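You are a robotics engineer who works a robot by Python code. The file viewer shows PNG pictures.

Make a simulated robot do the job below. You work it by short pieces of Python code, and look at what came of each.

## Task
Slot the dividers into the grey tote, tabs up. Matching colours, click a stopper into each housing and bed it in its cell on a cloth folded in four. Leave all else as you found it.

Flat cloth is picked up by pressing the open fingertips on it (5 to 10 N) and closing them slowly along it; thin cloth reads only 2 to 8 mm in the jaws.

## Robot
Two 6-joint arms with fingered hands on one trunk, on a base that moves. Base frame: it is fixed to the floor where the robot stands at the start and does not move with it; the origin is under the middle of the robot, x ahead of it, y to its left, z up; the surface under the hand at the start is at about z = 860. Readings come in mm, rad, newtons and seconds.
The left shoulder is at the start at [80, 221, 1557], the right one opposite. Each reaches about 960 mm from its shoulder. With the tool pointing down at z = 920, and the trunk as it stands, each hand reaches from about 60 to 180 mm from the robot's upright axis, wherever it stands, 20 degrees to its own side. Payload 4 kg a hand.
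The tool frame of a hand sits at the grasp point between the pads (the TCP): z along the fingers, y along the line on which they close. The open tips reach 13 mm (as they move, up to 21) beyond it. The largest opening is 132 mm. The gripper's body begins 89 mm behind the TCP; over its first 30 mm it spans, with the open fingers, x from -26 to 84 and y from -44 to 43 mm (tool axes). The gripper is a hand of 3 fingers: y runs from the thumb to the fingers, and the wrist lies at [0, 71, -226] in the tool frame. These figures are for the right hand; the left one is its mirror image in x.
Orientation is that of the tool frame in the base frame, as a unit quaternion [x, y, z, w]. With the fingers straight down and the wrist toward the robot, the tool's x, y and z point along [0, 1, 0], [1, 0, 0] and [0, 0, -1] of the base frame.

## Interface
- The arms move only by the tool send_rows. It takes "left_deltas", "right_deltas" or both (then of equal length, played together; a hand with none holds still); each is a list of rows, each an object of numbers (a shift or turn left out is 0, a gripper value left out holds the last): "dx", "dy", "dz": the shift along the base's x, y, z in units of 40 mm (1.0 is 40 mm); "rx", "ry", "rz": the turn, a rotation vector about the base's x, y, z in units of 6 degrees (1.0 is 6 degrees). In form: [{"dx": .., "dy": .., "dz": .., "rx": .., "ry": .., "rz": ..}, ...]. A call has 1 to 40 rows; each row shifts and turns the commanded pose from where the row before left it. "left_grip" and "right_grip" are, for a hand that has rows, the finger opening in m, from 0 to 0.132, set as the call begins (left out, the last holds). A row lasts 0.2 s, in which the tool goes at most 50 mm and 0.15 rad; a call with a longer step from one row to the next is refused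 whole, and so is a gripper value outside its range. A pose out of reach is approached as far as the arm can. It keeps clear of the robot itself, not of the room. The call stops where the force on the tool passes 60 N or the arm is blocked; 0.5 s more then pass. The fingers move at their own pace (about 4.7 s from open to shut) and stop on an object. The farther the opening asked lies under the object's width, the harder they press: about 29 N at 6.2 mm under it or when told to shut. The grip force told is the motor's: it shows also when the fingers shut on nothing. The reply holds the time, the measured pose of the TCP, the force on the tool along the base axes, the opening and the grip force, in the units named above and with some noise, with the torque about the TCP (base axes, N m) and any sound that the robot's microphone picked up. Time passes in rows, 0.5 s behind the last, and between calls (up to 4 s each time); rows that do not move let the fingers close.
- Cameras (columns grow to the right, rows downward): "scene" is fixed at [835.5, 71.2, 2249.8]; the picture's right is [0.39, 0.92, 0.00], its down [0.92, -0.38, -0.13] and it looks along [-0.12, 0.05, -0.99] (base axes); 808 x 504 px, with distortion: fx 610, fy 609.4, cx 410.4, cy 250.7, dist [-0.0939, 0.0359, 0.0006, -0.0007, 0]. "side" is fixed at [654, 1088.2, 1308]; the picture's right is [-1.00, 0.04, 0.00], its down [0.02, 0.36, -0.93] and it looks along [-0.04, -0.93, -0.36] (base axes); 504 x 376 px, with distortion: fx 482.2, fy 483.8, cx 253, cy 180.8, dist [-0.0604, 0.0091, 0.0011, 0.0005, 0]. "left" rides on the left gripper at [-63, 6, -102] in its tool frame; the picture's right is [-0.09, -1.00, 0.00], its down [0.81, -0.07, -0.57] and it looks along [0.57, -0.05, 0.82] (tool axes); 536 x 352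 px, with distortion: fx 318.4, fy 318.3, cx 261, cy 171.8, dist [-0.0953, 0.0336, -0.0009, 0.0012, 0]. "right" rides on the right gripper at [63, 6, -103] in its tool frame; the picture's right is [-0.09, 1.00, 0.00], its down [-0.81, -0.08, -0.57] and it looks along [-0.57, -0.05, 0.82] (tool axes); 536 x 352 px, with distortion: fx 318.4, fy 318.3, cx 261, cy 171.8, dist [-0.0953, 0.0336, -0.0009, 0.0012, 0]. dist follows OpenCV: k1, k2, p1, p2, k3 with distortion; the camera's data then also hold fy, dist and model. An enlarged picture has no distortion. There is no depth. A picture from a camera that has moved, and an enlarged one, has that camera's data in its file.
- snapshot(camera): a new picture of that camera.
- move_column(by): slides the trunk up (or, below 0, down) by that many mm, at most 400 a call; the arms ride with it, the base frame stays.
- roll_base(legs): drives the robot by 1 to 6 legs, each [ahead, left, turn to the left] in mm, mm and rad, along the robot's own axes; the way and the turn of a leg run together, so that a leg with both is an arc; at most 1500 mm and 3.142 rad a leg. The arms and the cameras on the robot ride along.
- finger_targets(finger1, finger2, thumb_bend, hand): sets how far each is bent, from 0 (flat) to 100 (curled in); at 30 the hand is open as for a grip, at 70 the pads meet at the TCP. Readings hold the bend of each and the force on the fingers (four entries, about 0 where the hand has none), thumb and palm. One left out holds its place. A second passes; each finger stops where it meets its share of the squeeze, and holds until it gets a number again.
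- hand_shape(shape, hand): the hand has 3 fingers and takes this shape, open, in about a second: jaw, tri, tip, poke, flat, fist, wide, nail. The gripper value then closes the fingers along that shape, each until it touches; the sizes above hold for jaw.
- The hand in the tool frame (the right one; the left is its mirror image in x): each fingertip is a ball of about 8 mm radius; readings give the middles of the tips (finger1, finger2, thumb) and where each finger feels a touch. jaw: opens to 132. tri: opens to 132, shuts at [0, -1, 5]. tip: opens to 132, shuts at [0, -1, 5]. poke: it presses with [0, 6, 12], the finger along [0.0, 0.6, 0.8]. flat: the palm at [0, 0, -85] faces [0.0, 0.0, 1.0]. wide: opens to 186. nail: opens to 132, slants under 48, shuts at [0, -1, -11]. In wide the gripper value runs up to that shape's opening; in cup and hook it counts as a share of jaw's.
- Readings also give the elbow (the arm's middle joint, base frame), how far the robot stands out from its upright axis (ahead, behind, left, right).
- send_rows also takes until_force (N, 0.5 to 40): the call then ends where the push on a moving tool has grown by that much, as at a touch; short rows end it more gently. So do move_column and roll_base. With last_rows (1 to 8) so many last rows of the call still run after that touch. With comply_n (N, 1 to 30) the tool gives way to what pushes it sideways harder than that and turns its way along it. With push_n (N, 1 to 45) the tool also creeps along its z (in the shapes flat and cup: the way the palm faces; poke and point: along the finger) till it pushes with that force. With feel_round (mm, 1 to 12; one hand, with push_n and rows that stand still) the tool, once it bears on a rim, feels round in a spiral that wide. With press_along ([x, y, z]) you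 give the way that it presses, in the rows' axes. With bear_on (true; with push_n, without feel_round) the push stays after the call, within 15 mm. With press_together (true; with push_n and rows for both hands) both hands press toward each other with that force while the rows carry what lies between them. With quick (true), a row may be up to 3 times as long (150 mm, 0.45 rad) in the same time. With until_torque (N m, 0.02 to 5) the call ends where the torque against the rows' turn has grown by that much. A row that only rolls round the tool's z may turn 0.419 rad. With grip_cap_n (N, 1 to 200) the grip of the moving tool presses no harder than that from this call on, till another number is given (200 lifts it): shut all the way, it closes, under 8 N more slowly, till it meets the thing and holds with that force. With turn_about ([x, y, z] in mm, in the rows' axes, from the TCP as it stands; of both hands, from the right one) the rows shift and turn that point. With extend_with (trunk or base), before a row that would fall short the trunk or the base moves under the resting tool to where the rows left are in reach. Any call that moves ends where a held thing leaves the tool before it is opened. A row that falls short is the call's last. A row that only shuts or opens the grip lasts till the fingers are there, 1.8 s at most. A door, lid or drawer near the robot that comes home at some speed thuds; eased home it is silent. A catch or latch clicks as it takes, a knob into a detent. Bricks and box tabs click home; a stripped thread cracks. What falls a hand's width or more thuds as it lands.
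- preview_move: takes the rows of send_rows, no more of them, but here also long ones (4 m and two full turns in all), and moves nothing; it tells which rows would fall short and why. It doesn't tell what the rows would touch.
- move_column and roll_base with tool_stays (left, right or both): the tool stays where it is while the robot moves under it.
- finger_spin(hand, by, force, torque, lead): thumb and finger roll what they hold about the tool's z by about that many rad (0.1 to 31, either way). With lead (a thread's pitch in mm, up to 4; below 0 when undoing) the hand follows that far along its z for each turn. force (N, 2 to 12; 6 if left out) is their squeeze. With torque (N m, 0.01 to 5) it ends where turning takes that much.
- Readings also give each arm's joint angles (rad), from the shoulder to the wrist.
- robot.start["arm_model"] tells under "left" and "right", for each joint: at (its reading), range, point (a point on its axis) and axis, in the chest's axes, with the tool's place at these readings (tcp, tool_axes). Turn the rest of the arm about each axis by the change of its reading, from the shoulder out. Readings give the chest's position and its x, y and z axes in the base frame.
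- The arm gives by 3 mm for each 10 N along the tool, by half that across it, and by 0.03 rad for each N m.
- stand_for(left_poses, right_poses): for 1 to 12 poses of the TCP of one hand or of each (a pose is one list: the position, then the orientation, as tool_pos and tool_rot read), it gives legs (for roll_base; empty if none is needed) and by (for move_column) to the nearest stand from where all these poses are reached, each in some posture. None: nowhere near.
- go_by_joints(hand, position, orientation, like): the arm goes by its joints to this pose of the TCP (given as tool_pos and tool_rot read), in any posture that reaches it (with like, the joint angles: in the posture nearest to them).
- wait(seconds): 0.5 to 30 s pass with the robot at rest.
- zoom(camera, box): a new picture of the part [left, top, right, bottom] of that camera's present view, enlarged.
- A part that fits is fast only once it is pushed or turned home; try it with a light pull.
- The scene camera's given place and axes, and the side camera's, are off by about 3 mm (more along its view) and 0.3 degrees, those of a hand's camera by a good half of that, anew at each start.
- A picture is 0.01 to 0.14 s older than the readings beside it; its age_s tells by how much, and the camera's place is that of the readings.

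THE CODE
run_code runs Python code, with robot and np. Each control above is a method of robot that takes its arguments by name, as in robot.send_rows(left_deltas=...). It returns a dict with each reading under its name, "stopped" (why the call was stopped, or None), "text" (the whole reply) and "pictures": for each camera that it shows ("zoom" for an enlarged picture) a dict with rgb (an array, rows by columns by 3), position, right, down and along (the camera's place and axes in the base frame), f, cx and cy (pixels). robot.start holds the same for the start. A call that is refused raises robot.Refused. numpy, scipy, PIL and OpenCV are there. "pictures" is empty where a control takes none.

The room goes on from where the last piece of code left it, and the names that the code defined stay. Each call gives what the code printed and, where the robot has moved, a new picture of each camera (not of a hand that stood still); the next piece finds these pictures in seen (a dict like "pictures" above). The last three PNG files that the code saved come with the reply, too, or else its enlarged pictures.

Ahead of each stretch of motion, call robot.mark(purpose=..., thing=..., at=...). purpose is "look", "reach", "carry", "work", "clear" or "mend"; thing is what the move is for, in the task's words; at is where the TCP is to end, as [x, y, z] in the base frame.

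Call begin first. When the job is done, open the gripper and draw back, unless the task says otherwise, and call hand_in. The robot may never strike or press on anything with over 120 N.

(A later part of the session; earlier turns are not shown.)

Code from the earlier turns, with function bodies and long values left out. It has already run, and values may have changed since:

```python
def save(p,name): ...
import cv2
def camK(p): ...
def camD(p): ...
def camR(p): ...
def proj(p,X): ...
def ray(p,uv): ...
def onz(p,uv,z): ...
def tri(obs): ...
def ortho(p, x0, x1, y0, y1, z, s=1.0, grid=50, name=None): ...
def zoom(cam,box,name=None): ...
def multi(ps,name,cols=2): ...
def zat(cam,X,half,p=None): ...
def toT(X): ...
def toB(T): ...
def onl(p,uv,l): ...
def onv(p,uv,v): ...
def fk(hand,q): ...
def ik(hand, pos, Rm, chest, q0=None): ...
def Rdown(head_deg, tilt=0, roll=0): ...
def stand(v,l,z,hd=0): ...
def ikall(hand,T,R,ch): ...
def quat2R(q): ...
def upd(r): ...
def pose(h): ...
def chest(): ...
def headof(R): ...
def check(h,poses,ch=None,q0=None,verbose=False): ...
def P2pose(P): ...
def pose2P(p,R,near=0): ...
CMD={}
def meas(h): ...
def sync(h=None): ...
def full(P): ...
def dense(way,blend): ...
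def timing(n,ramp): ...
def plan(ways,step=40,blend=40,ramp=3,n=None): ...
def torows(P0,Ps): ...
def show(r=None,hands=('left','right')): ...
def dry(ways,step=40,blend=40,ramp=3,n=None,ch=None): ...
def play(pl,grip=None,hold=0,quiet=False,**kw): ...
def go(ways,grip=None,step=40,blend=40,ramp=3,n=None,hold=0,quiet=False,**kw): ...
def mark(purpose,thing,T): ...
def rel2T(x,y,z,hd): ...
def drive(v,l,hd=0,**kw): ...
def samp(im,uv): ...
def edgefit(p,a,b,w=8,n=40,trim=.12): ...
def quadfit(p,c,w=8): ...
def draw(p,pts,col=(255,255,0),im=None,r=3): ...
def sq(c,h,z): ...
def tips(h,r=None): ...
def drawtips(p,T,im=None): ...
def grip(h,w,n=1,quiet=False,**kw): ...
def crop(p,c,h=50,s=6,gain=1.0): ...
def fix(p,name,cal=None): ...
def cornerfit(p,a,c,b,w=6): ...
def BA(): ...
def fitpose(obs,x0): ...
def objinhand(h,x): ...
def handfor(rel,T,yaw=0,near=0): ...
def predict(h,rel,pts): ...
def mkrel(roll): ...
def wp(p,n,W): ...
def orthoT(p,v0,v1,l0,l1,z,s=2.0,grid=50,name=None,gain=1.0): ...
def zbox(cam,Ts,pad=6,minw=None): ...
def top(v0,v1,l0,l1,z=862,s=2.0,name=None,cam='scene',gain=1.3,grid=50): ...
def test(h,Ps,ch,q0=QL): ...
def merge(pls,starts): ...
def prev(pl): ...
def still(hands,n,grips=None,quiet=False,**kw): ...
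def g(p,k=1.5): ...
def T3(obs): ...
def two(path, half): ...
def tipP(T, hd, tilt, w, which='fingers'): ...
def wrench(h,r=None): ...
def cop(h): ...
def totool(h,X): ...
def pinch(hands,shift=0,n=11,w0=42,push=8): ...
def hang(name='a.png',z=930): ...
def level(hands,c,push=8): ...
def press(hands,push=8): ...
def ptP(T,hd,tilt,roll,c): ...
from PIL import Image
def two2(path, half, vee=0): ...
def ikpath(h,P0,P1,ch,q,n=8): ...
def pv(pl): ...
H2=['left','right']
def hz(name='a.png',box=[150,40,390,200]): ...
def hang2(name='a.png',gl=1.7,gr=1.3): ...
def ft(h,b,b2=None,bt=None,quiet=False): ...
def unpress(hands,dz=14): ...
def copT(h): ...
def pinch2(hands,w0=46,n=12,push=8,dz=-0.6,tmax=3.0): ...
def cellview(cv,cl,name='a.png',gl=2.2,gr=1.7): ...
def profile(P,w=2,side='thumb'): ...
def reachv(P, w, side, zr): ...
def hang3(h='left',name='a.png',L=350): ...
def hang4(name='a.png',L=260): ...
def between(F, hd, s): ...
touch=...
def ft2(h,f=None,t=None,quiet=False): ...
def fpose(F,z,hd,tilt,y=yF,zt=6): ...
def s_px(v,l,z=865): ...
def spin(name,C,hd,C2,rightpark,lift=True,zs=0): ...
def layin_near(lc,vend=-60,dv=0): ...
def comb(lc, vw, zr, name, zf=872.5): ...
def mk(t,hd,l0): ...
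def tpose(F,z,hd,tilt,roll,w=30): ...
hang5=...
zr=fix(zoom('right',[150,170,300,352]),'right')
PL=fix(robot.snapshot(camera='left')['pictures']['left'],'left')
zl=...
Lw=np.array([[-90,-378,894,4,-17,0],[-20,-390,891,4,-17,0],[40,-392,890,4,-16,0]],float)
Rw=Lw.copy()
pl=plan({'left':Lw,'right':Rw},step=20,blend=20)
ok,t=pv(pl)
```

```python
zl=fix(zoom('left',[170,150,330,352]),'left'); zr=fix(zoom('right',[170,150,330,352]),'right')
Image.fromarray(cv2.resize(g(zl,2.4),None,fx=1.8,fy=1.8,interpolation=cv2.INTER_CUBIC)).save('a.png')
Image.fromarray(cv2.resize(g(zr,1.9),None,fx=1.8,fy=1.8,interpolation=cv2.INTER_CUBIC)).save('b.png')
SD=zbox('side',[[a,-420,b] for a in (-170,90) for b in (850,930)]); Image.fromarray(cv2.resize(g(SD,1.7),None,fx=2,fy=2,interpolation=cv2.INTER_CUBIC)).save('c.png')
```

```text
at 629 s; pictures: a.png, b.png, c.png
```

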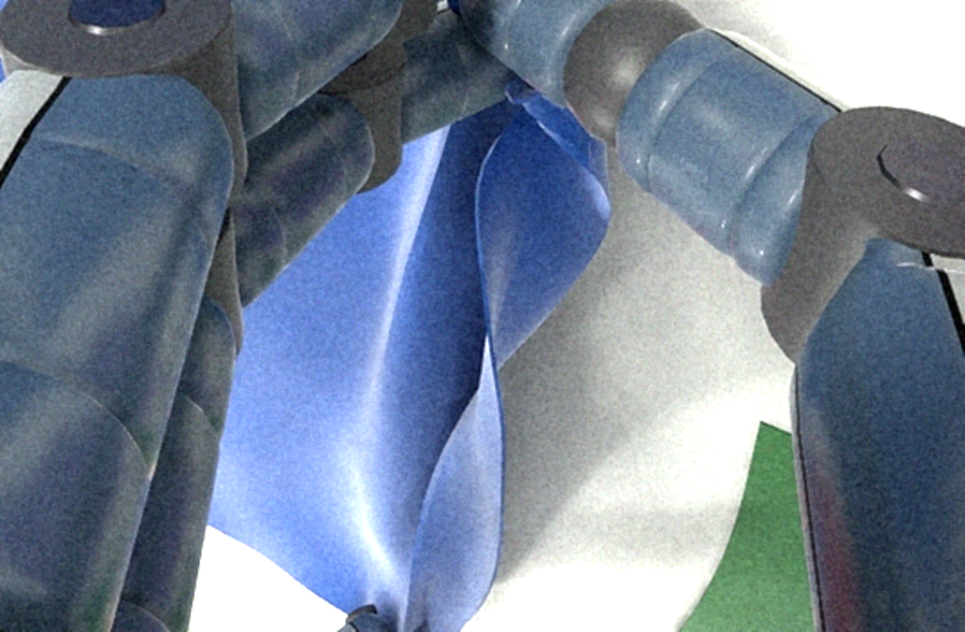

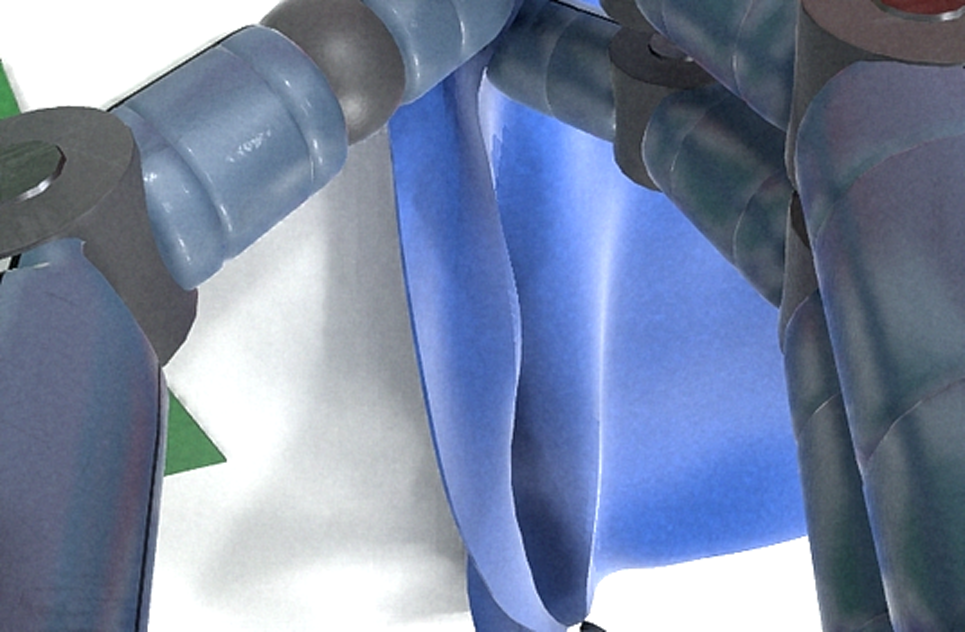

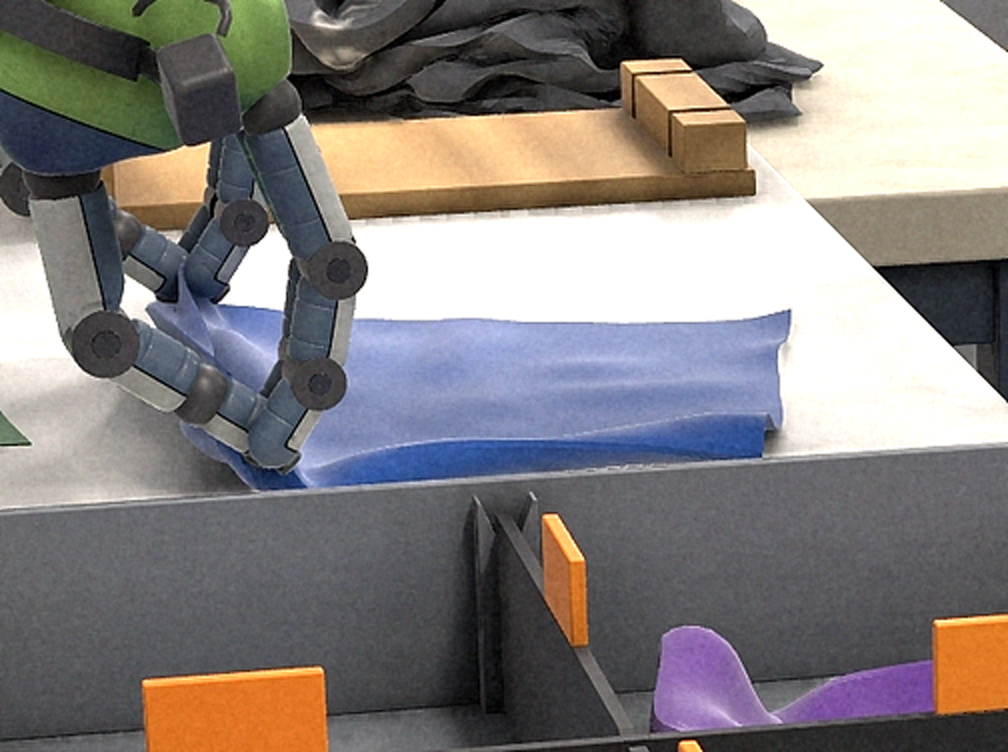

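```python
mark('clear','blue cloth',[30,-375,925])
sync('left')
P=CMD['left'].copy()
pl=plan({'left':[P+[2,4,4,0,4,0],[28,-380,922,4,-4,0]]},n=8,blend=5)
pl={'left':np.r_[np.repeat(P[None],3,0),pl['left']]}
ok,t=pv(pl); print(ok,t[:300])
if ok:
    r=play(pl,grip={'left':40},hold=1)
    pl_=fix(robot.snapshot(camera='left')['pictures']['left'],'left')
    a=orthoT(pl_,-170,110,-620,-330,866,2.8,50,'a.png',1.9)
    zl=fix(zoom('left',[110,100,400,352]),'left'); zr=fix(zoom('right',[170,220,370,352]),'right')
    Image.fromarray(cv2.resize(g(zl,2.2),None,fx=1.8,fy=1.8,interpolation=cv2.INTER_CUBIC)).save('b.png')
    SD=zbox('side',[[a,-420,b] for a in (-170,90) for b in (850,930)])
    multi([g(zr,1.9),g(SD,1.7)],'c.png')
```

```text
True every row is in reach
left fingertips at the last pose, as now bent (base frame): [[820.0, -447.0, 918.0], [823.0, -471.0, 916.0], [825.0, -458.0, 919.0]]
t 632.2 stopped None chestT [-453.47 -453.74 1556.8 ] hd 0.44
  left [  27.77 -379.88  921.8     3.83   -4.03    0.13] F [-0.14 -0.17 -0.4 ] Tq [ 0.02 -0.05  0.  ] w 40.2 g 0.3 q [-0.41 -0.    0.    1.6  -0.32 -1.04 -2.58]
  > left joints allow a turn about the tool's z of: [0.175, -1.745]
at 632 s; pictures: scene, left, side, a.png, b.png, c.png
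```

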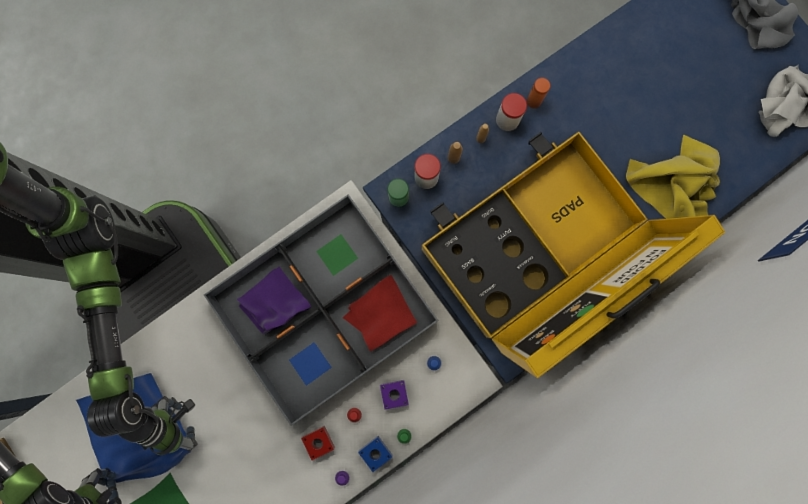

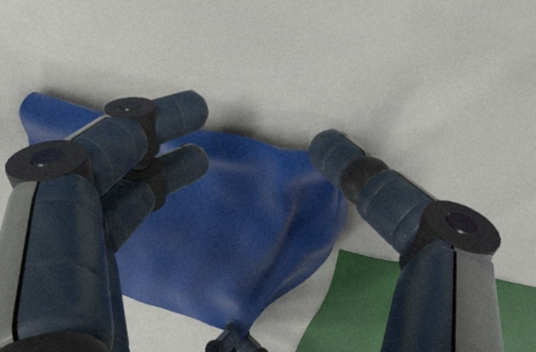

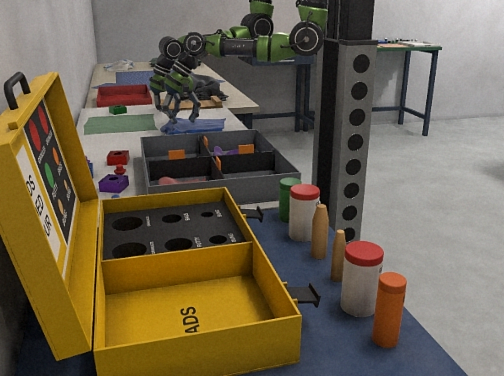

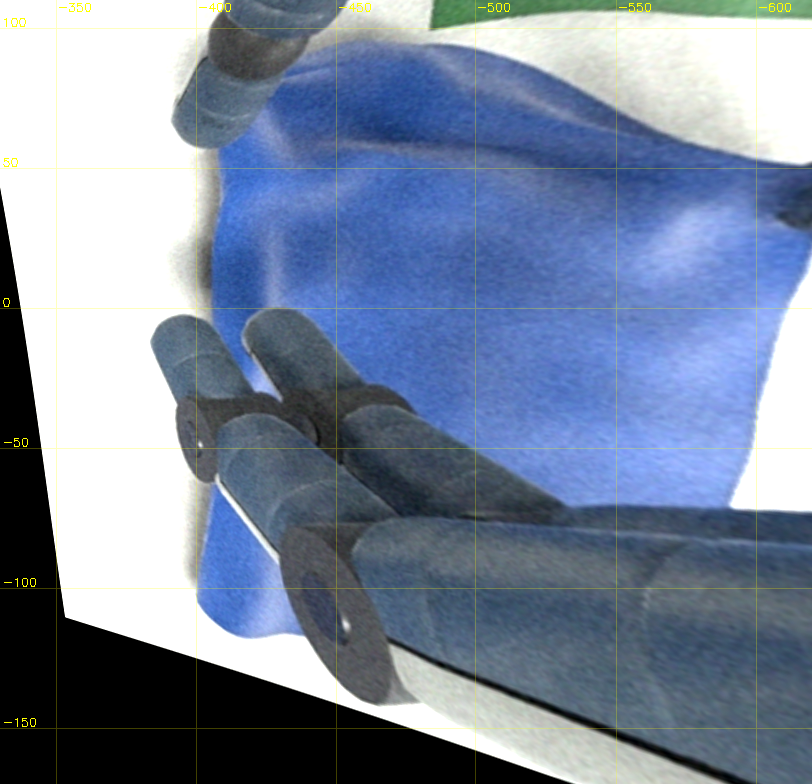

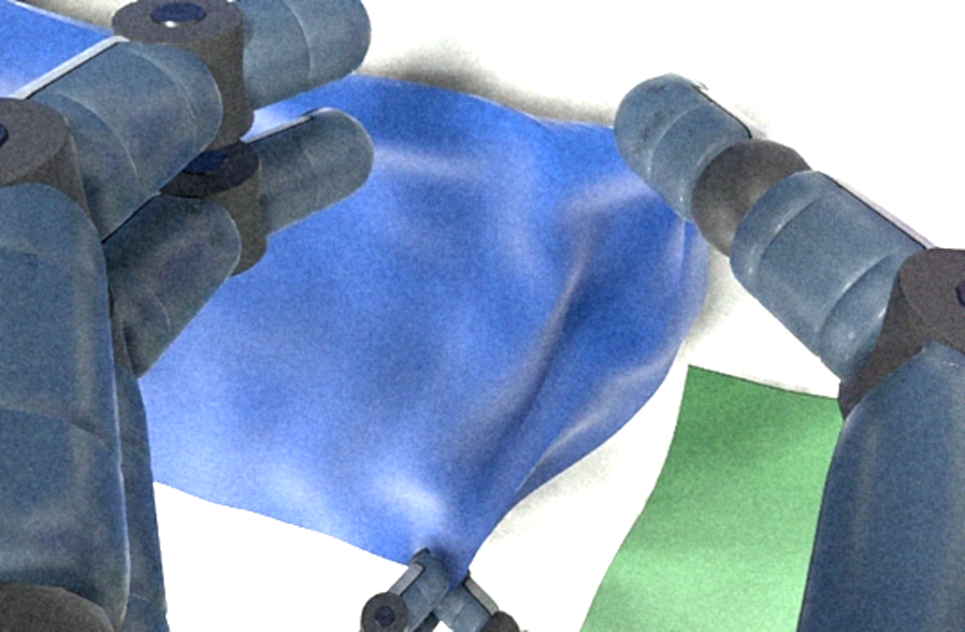

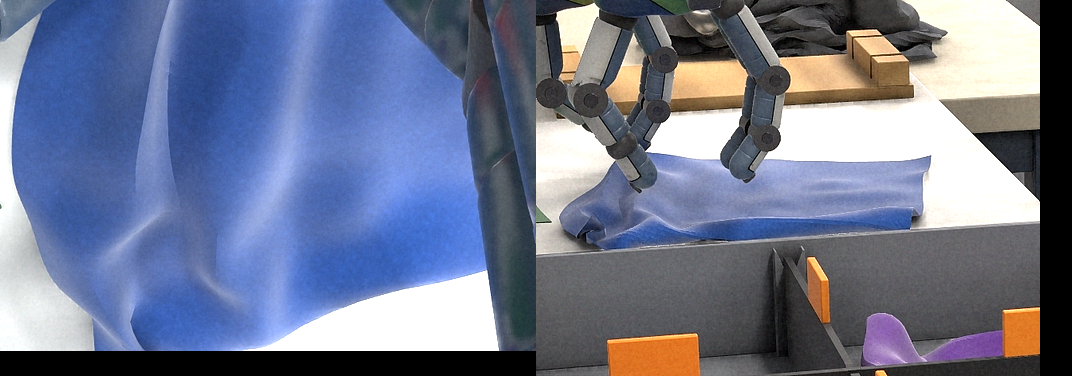

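```python
mark('reach','blue cloth',[-25,-505,905])
sync()
R0=CMD['right'].copy()
pl=plan({'left':[[0,-440,922,40,-2,0],[-25,-503,908,78,-0.3,0]],'right':[R0+[3,-3,10,-2,3,0],[20,-650,935,-14,-8,0],[-50,-700,935,-22,-3,0]]},n=14,blend=12)
pl={'left':np.r_[np.repeat(CMD['left'][None],2,0),pl['left']],'right':np.r_[np.repeat(R0[None],3,0),pl['right'][1:]]}
ok,t=pv(pl); print(ok,t[:400],np.abs(np.diff(pl['left'][:,3])).max())
if ok:
    r=play(pl,grip={'left':92,'right':34},hold=1)
    top(-230,130,-700,-340,863,2.0,'a.png',gain=1.5)
    a=orthoT(fix(robot.snapshot(camera='left')['pictures']['left'],'left'),-200,130,-670,-350,864,1.7,50,None,1.8)
    b=orthoT(fix(robot.snapshot(camera='right')['pictures']['right'],'right'),-200,130,-670,-350,864,1.7,50,None,1.5)
    multi([a,b],'b.png')
```

```text
True every row is in reach
left fingertips at the last pose, as now bent (base frame): [[789.0, -619.0, 903.0], [813.0, -618.0, 903.0], [800.0, -561.0, 904.0]]
right fingertips at the last pose, as now bent (base frame): [[816.0, -799.0, 930.0], [820.0, -775.0, 930.0], [828.0, -789.0, 932.0]] 6.74457018552399
t 637.3 stopped None chestT [-454.04 -454.84 1556.8 ] hd 0.44
  left [ -25.01 -503.26  907.8    77.9     0.11    0.  ] F [-0.57  0.65 -0.6 ] Tq [-0.12 -0.08 -0.01] w 92.0 g 0.1 q [-0.8   0.29  0.    1.18 -0.59 -1.84 -1.04]
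  right [ -49.65 -699.95  934.9   -21.7    -3.31    0.33] F [ 0.13 -0.34 -0.1 ] Tq [ 0.06 -0.02 -0.02] w 33.9 g 0.1 q [ 0.02 -0.29  0.    1.91 -0.26 -1.03 -2.71]
  > left joints allow a turn about the tool's z of: [1.92, -0.349]
  > right joints allow a turn about the tool's z of: [0.524, -0.175]
at 637 s; pictures: scene, right, left, side, a.png, b.png
```

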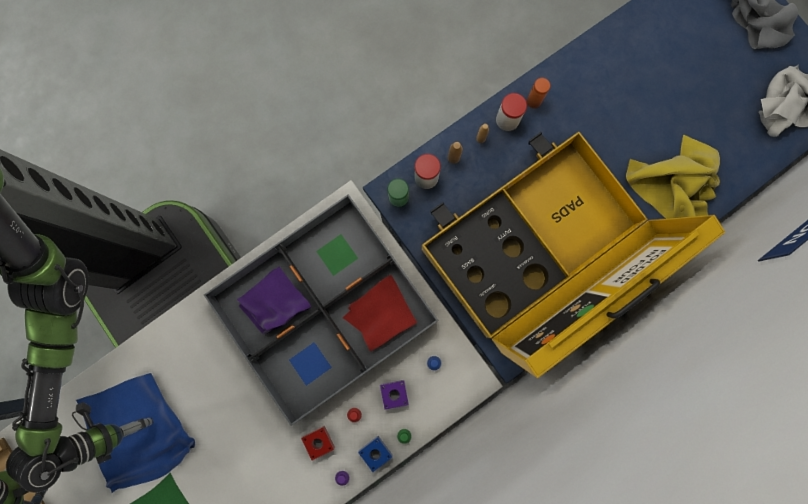

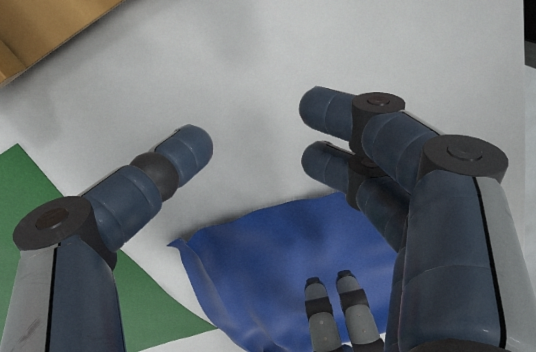

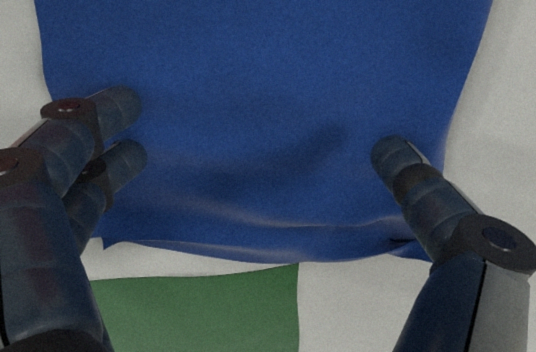

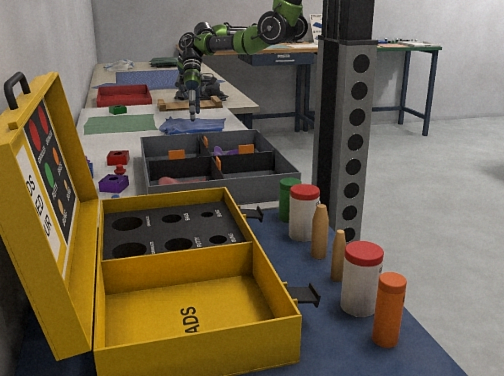

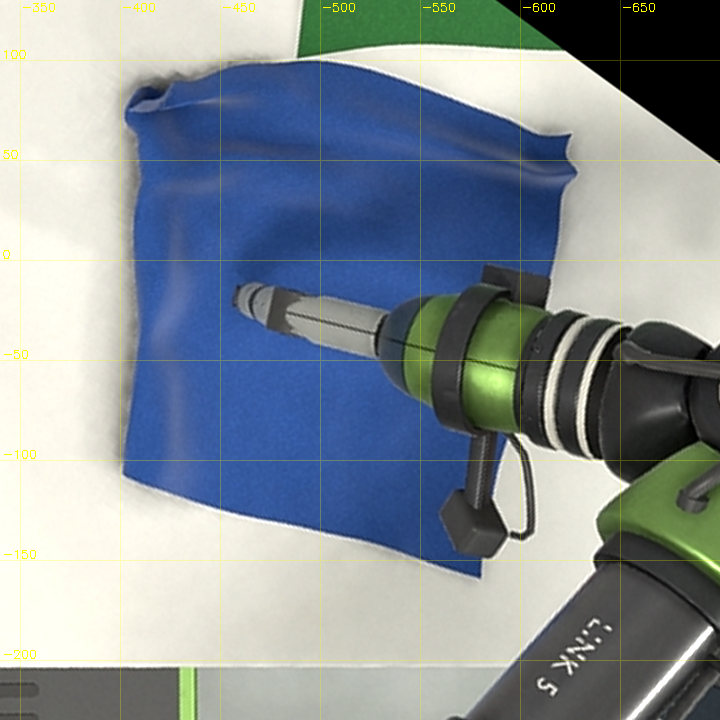

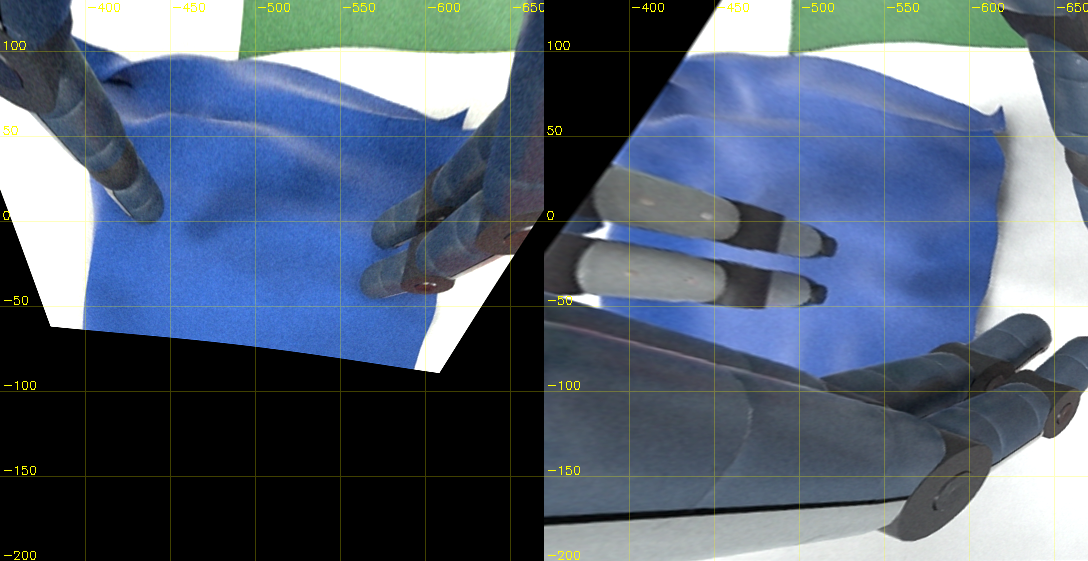

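```python
C=np.array([-25,-503.]); C2=np.array([-52,-472.]); hd=78
mark('reach','blue cloth',[C[0],C[1],878])
pl=plan({'left':[[C[0],C[1],877,hd,-0.3,0]]},n=5)
r=play(pl,hold=1,quiet=True)
c=touch(['left'],5,5)
if abs(c['left'][2])>35: c=level(['left'],c,5)
sync('left'); z=CMD['left'][2]; t=CMD['left'][4]
pl=plan({'left':[[C2[0]*.85+C[0]*.15,C2[1]*.85+C[1]*.15,z,hd*0.7,t,0],[C2[0],C2[1],z,0,t,0]]},n=18,blend=10)
print('max turn/row',np.abs(np.diff(pl['left'][:,3])).max())
ok,t_=pv(pl); print(ok,t_[:300])
if ok:
    mark('work','blue cloth',pl['left'][-1]); r=play(pl,push_n=5)
    top(-230,130,-660,-300,863,2.0,'a.png',gain=1.5)
    a=orthoT(fix(robot.snapshot(camera='left')['pictures']['left'],'left'),-200,130,-650,-330,864,1.7,50,None,1.8)
    b=orthoT(fix(robot.snapshot(camera='right')['pictures']['right'],'right'),-200,130,-650,-330,864,1.7,50,None,1.5)
    multi([a,b],'b.png')
```

```text
{'left': ('cop', np.float64(27.7), 'F', np.float64(-5.1), array([ -24.88, -504.01,  874.  ,   77.78,   -0.34,   -0.  ]), 91.7)}
max turn/row 5.185420378252033
True every row is in reach
left fingertips at the last pose, as now bent (base frame): [[711.0, -566.0, 867.0], [717.0, -590.0, 867.0], [820.0, -553.0, 868.0]]
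t 644.3 stopped None chestT [-454.79 -454.56 1556.8 ] hd 0.44
  left [ -51.87 -472.9   874.1     0.56   -0.5     0.1 ] F [ 0.11 -1.26  4.1 ] Tq [0.02 0.06 0.07] w 91.7 g 0.1 q [-0.76 -0.06  0.    1.5  -0.55 -0.98 -2.18]
  > left joints allow a turn about the tool's z of: [0.524, -2.094]
at 644 s; pictures: scene, left, side, a.png, b.png
```

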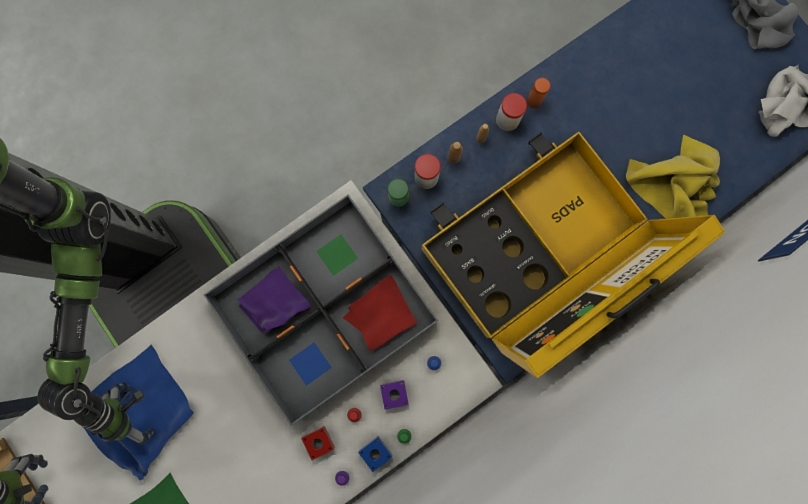

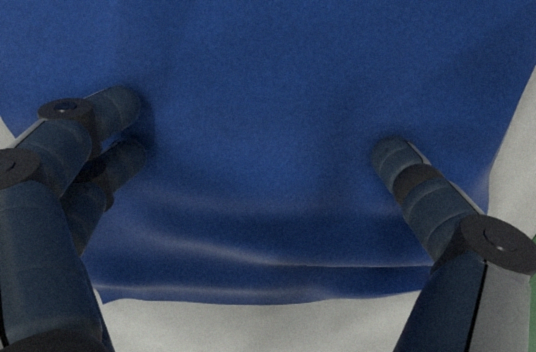

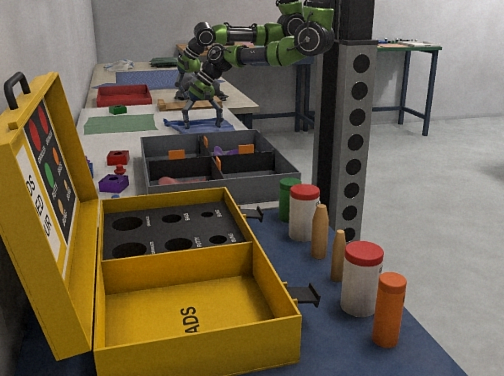

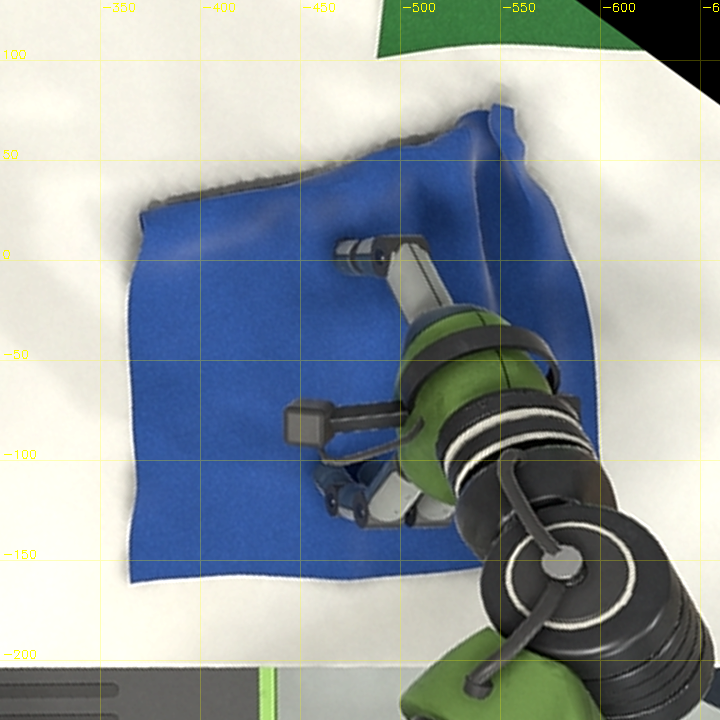

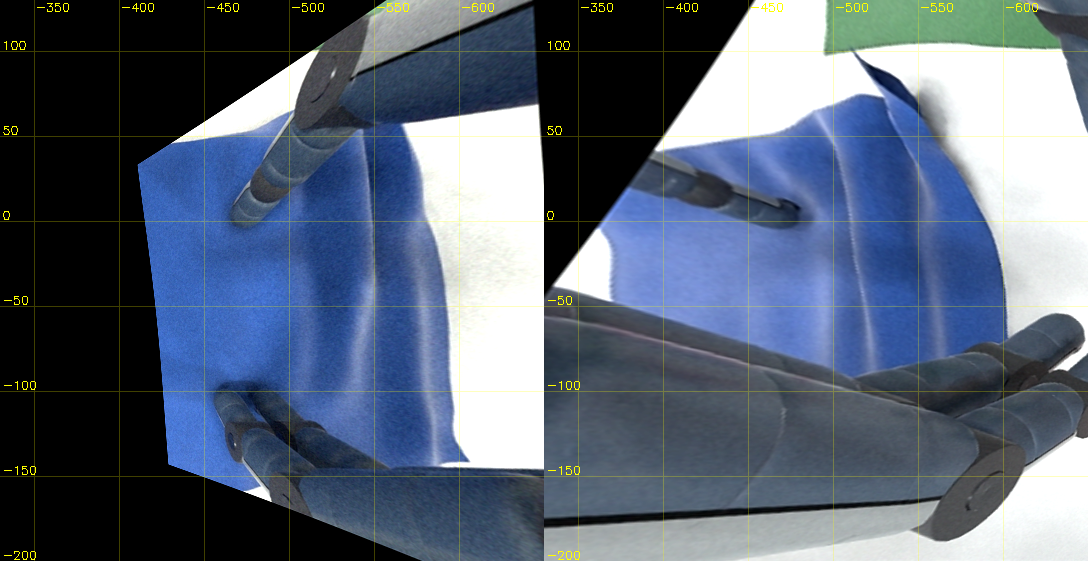

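```python
L=[-36,-391,879,1,-0.4,0]; R=[-33,-573,879,0,-0.4,0]
mark('reach','blue cloth',L)
unpress(['left'],16)
sync()
pl=plan({'left':[[-46,-445,900,1,-0.4,0],[-36,-391,897,1,-0.4,0],L],'right':[[-38,-620,915,-8,-1,0],[-33,-573,900,0,-0.4,0],R]},step=16,blend=12,n=14)
ok,t_=pv(pl); print(ok,t_[:300])
if ok:
    r=play(pl,grip={'left':34,'right':34},hold=1)
    top(-230,130,-660,-300,863,2.0,'a.png',gain=1.5)
    a=orthoT(fix(robot.snapshot(camera='left')['pictures']['left'],'left'),-200,130,-650,-330,864,1.7,50,None,1.8)
    b=orthoT(fix(robot.snapshot(camera='right')['pictures']['right'],'right'),-200,130,-650,-330,864,1.7,50,None,1.5)
    multi([a,b],'b.png')
```

```text
unpress None {'left': np.float64(888.0)}
True every row is in reach
left fingertips at the last pose, as now bent (base frame): [[709.0, -485.0, 874.0], [715.0, -508.0, 873.0], [818.0, -470.0, 875.0]]
right fingertips at the last pose, as now bent (base frame): [[787.0, -678.0, 874.0], [781.0, -655.0, 874.0], [834.0, -655.0, 875.0]]
t 649.0 stopped None chestT [-454.49 -453.71 1556.8 ] hd 0.44
  left [ -35.85 -390.48  879.2     0.88   -0.32   -0.04] F [ 0.15 -0.24 -1.  ] Tq [ 0.03 -0.02  0.03] w 33.9 g 0.0 q [-0.54 -0.16  0.    1.62 -0.44 -0.89 -2.42]
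  right [ -33.47 -572.78  879.4    -0.27   -0.21   -0.27] F [0.29 0.34 0.8 ] Tq [-0.05  0.04 -0.04] w 33.9 g 0.0 q [-0.35 -0.23  0.    1.68 -0.31 -0.82 -2.64]
  > left joints allow a turn about the tool's z of: [0.349, -1.92]
  > right joints allow a turn about the tool's z of: [2.094, -0.175]
at 649 s; pictures: scene, right, left, side, a.png, b.png
```

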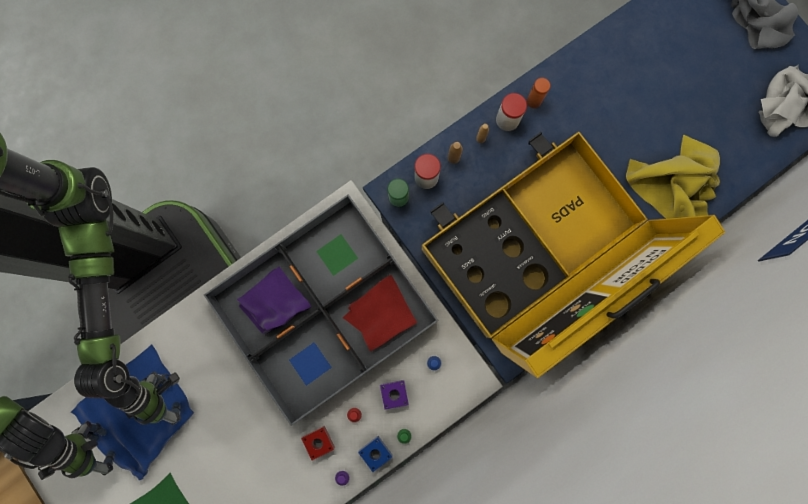

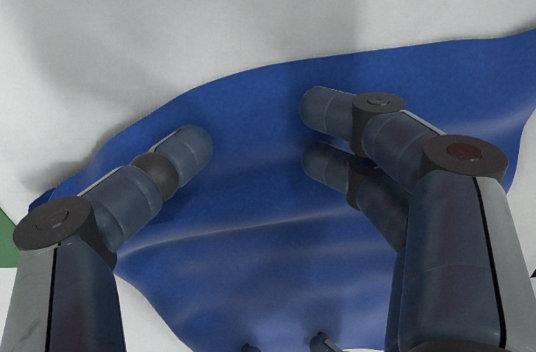

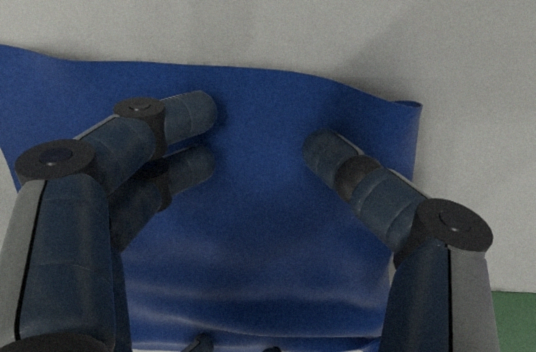

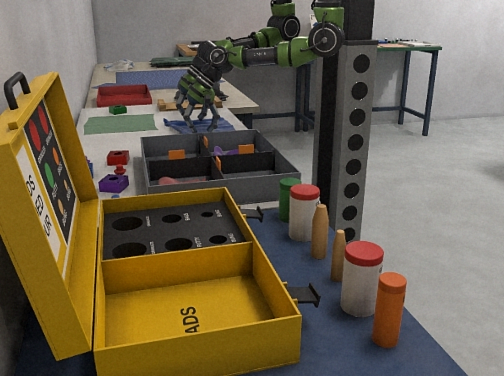

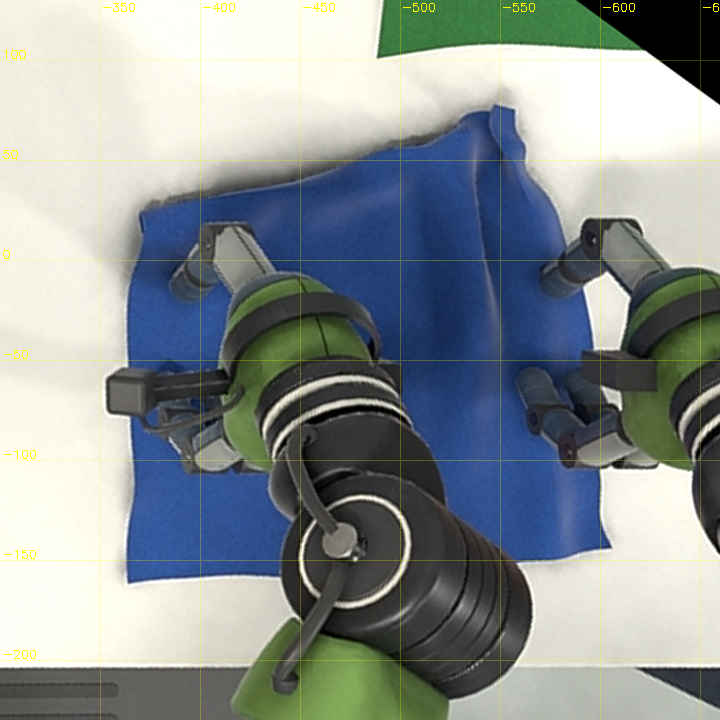

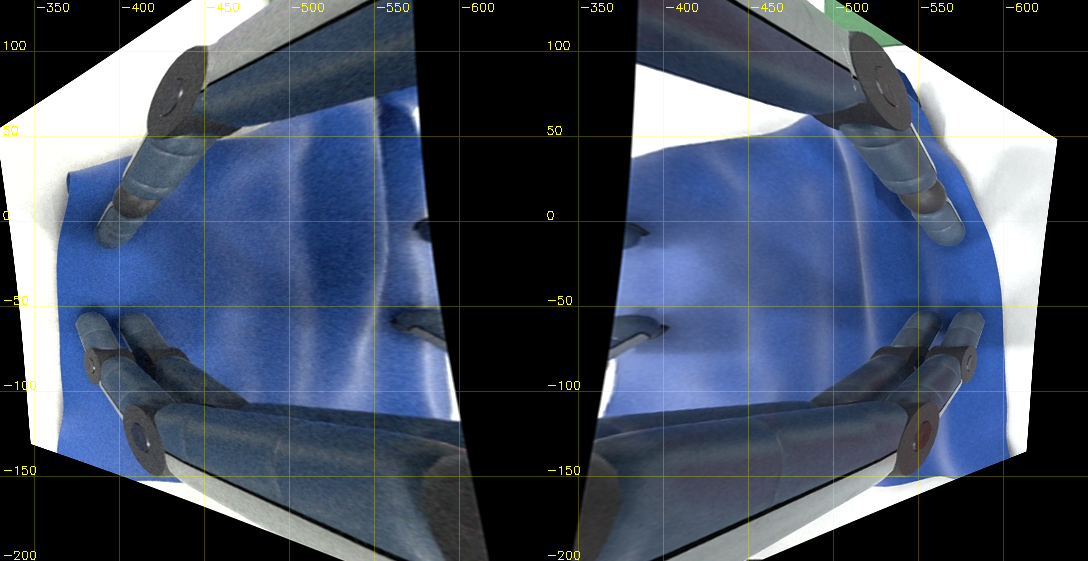

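```python
mark('work','blue cloth',[-37,-391,875])
pl=plan({'left':[[-37.5,-391,878.5,1,-0.4,0]],'right':[[-25.5,-572,878.5,1,-0.4,0]]},n=3)
r=play(pl,grip={'left':30,'right':34},hold=1,quiet=True); print(r['left_width'],r['right_width'])
c=press(H2)
r=pinch(H2,n=10,w0=34)
hz('a.png')
```

```text
30.4 33.9
{'left': (np.float64(-2.0), np.float64(-9.5), array([ -36.96, -391.24,  875.  ,    0.88,   -0.16,   -0.02])), 'right': (np.float64(1.4), np.float64(-8.9), array([ -25.75, -571.82,  875.4 ,    0.56,    0.04,   -0.32]))}
t 656.1 stopped None chestT [-456.48 -453.86 1557.  ] hd 0.44
  left [ -36.49 -391.46  874.2     0.88    0.07    0.09] F [-1.21 -0.33  9.3 ] Tq [ 0.03 -0.24  0.02] w 0.0 g 24.9 q [-0.54 -0.15  0.    1.6  -0.45 -0.87 -2.4 ]
  right [ -25.44 -571.38  875.5     0.56    0.04   -0.32] F [ 0.14 -1.16  9.1 ] Tq [ 0.04 -0.1  -0.01] w 0.0 g 24.8 q [-0.34 -0.2   0.    1.65 -0.3  -0.8  -2.67]
  > left joints allow a turn about the tool's z of: [0.349, -2.094]
  > right joints allow a turn about the tool's z of: [2.269, -0.175]
left [[-11.1, 1.9, 5.1], [12.5, 2.9, 4.7], [-0.4, -7.3, 3.6]]
right [[12.1, 6.1, 5.2], [-12.1, 5.6, 6.8], [-0.2, -9.2, 4.9]]
at 656 s; pictures: scene, right, left, side, a.png
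```

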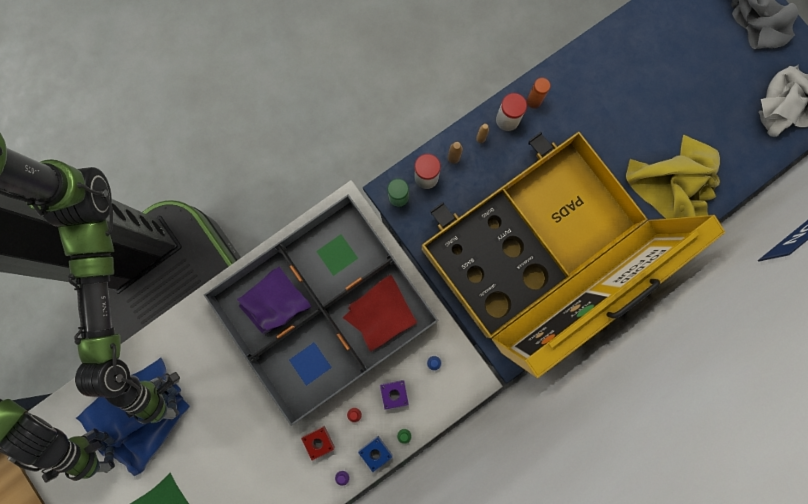

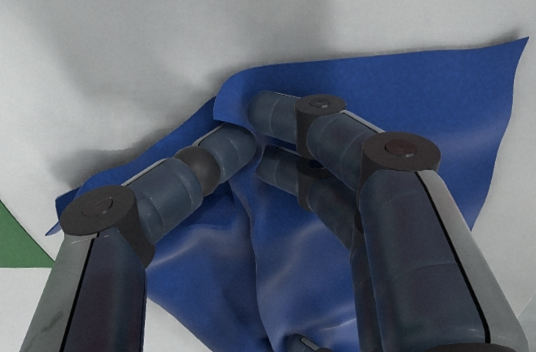

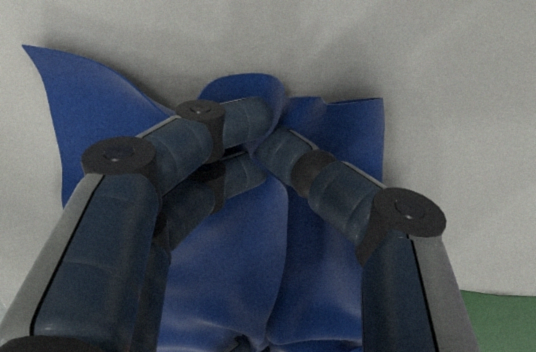

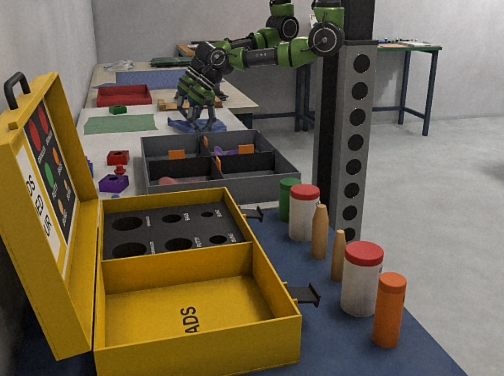

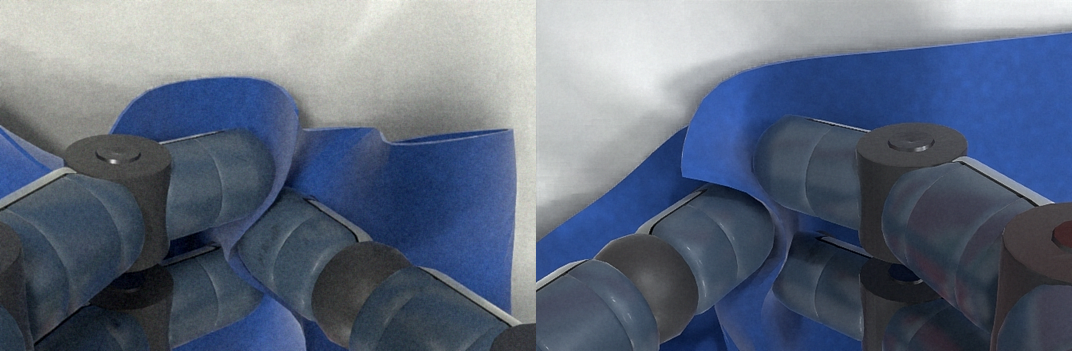

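```python
sync()
W={'left':[[-38,-390,900,1,0,0],[-55,-384,960,1,-2,0],[-125,-370,1018,0,-6,0]],
   'right':[[-28,-573,900,1,0,0],[-50,-570,960,1,-2,0],[-125,-557,1018,0,-6,0]]}
pl=plan(W,step=18,blend=25)
ok,t=pv(pl); print(ok,t[:200])
mark('work','blue cloth',pl['left'][-1])
if ok:
    r=play(pl,hold=2)
    hang2()
```

```text
True every row is in reach
left fingertips at the last pose, as now bent (base frame): [[665.0, -472.0, 1008.0], [671.0, -496.0, 1008.0], [679.0, -482.0, 1008.0]]
right fingertips at the last pose, as now 
t 659.5 stopped None chestT [-455.19 -453.65 1556.8 ] hd 0.44
  left [-125.91 -369.37 1012.8    -0.17   -6.23    0.27] F [ 0.09 -0.94 -0.5 ] Tq [-0.03 -0.   -0.01] w 0.0 g 25.4 q [-0.59 -0.35  0.    2.19 -0.32 -1.34 -2.56]
  right [-125.87 -557.7  1014.1     0.07   -6.41    0.39] F [ 0.26  0.66 -0.2 ] Tq [ 0.08 -0.02  0.01] w 0.0 g 25.3 q [-0.52 -0.39  0.    2.22 -0.29 -1.32 -2.62]
  > left joints allow a turn about the tool's z of: [0.349, -1.047]
  > right joints allow a turn about the tool's z of: [1.047, -0.175]
at 661 s; pictures: scene, right, left, side, a.png
```

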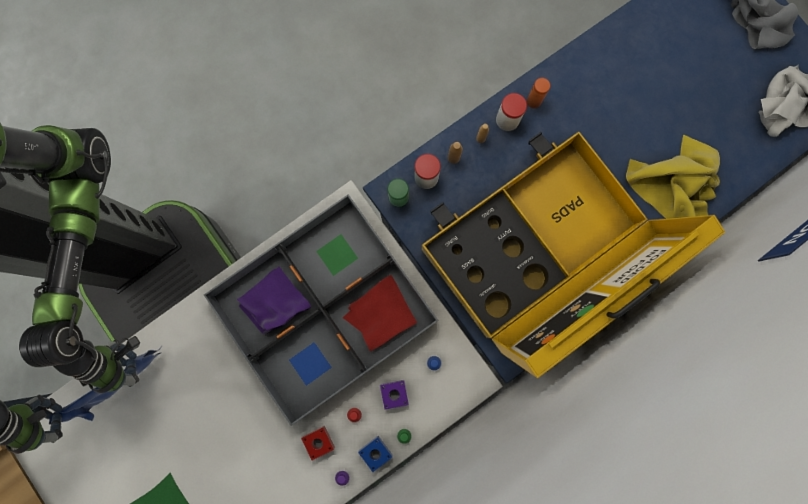

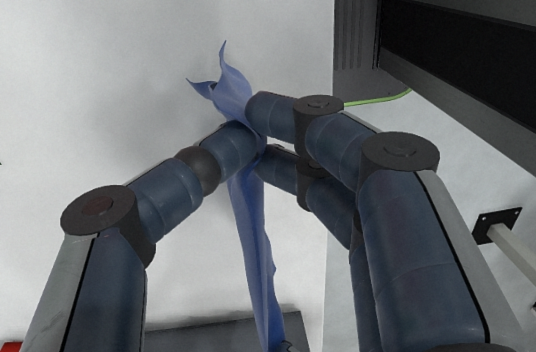

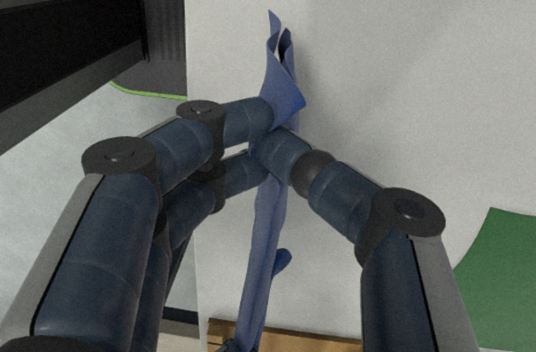

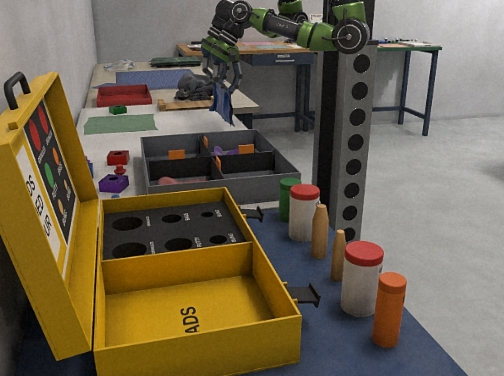

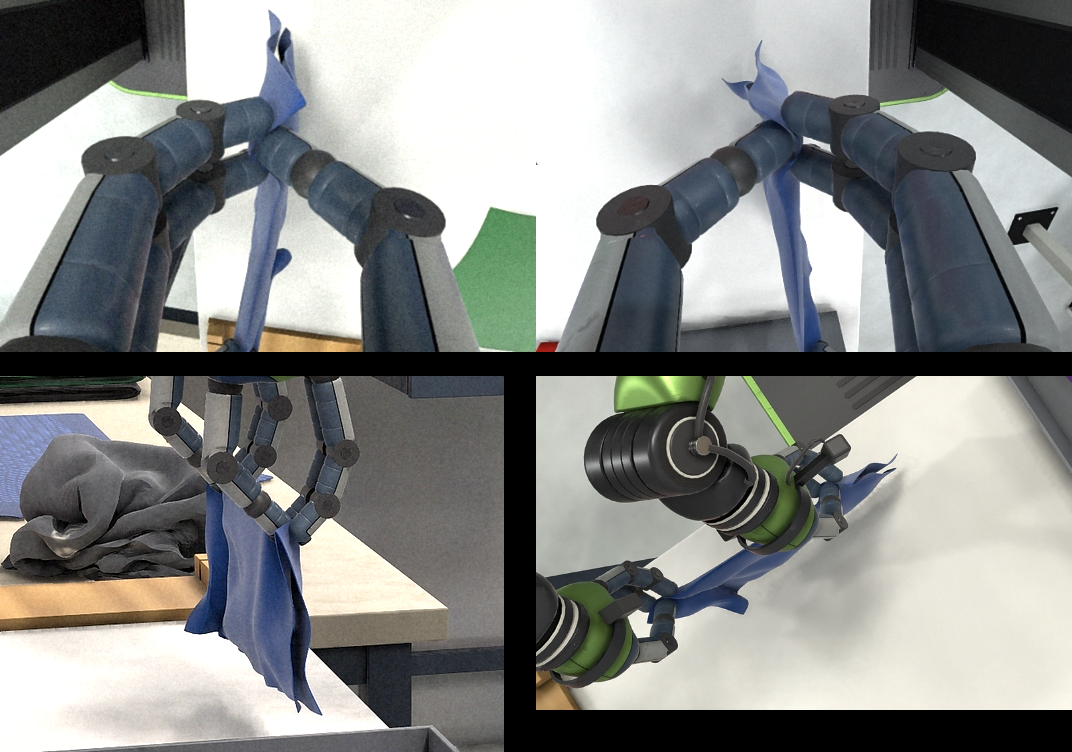

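```python
zr=fix(zoom('right',[160,20,290,130]),'right'); zl=fix(zoom('left',[210,200,330,352]),'left')
SC=zbox('scene',[[a,b,900] for a in (-160,-70) for b in (-600,-480)])
SD=zbox('side',[[a,-520,b] for a in (-170,-70) for b in (870,1000)])
multi([g(zr,1.8),g(zl,2.2),cv2.resize(g(SC,1.6),(536,334)),g(SD,1.8)],'a.png')
PL=fix(robot.snapshot(camera='left')['pictures']['left'],'left'); PS=fix(robot.snapshot(camera='scene')['pictures']['scene'],'scene'); PR=fix(robot.snapshot(camera='right')['pictures']['right'],'right')
for uv in [(186,79),(225,40),(215,82)]: print(uv,np.round(toT(onz(PR,uv,890))[0]))
for uv in [(290,255),(268,10),(287,30)]: print(uv,np.round(toT(onz(PL,uv,890))[0]))
```

```text
(186, 79) [ -88. -550.  890.]
(225, 40) [-119. -573.  890.]
(215, 82) [-108. -545.  890.]
(290, 255) [ -89. -567.  890.]
(268, 10) [-137. -337.  890.]
(287, 30) [-123. -348.  890.]
at 661 s; pictures: a.png
```

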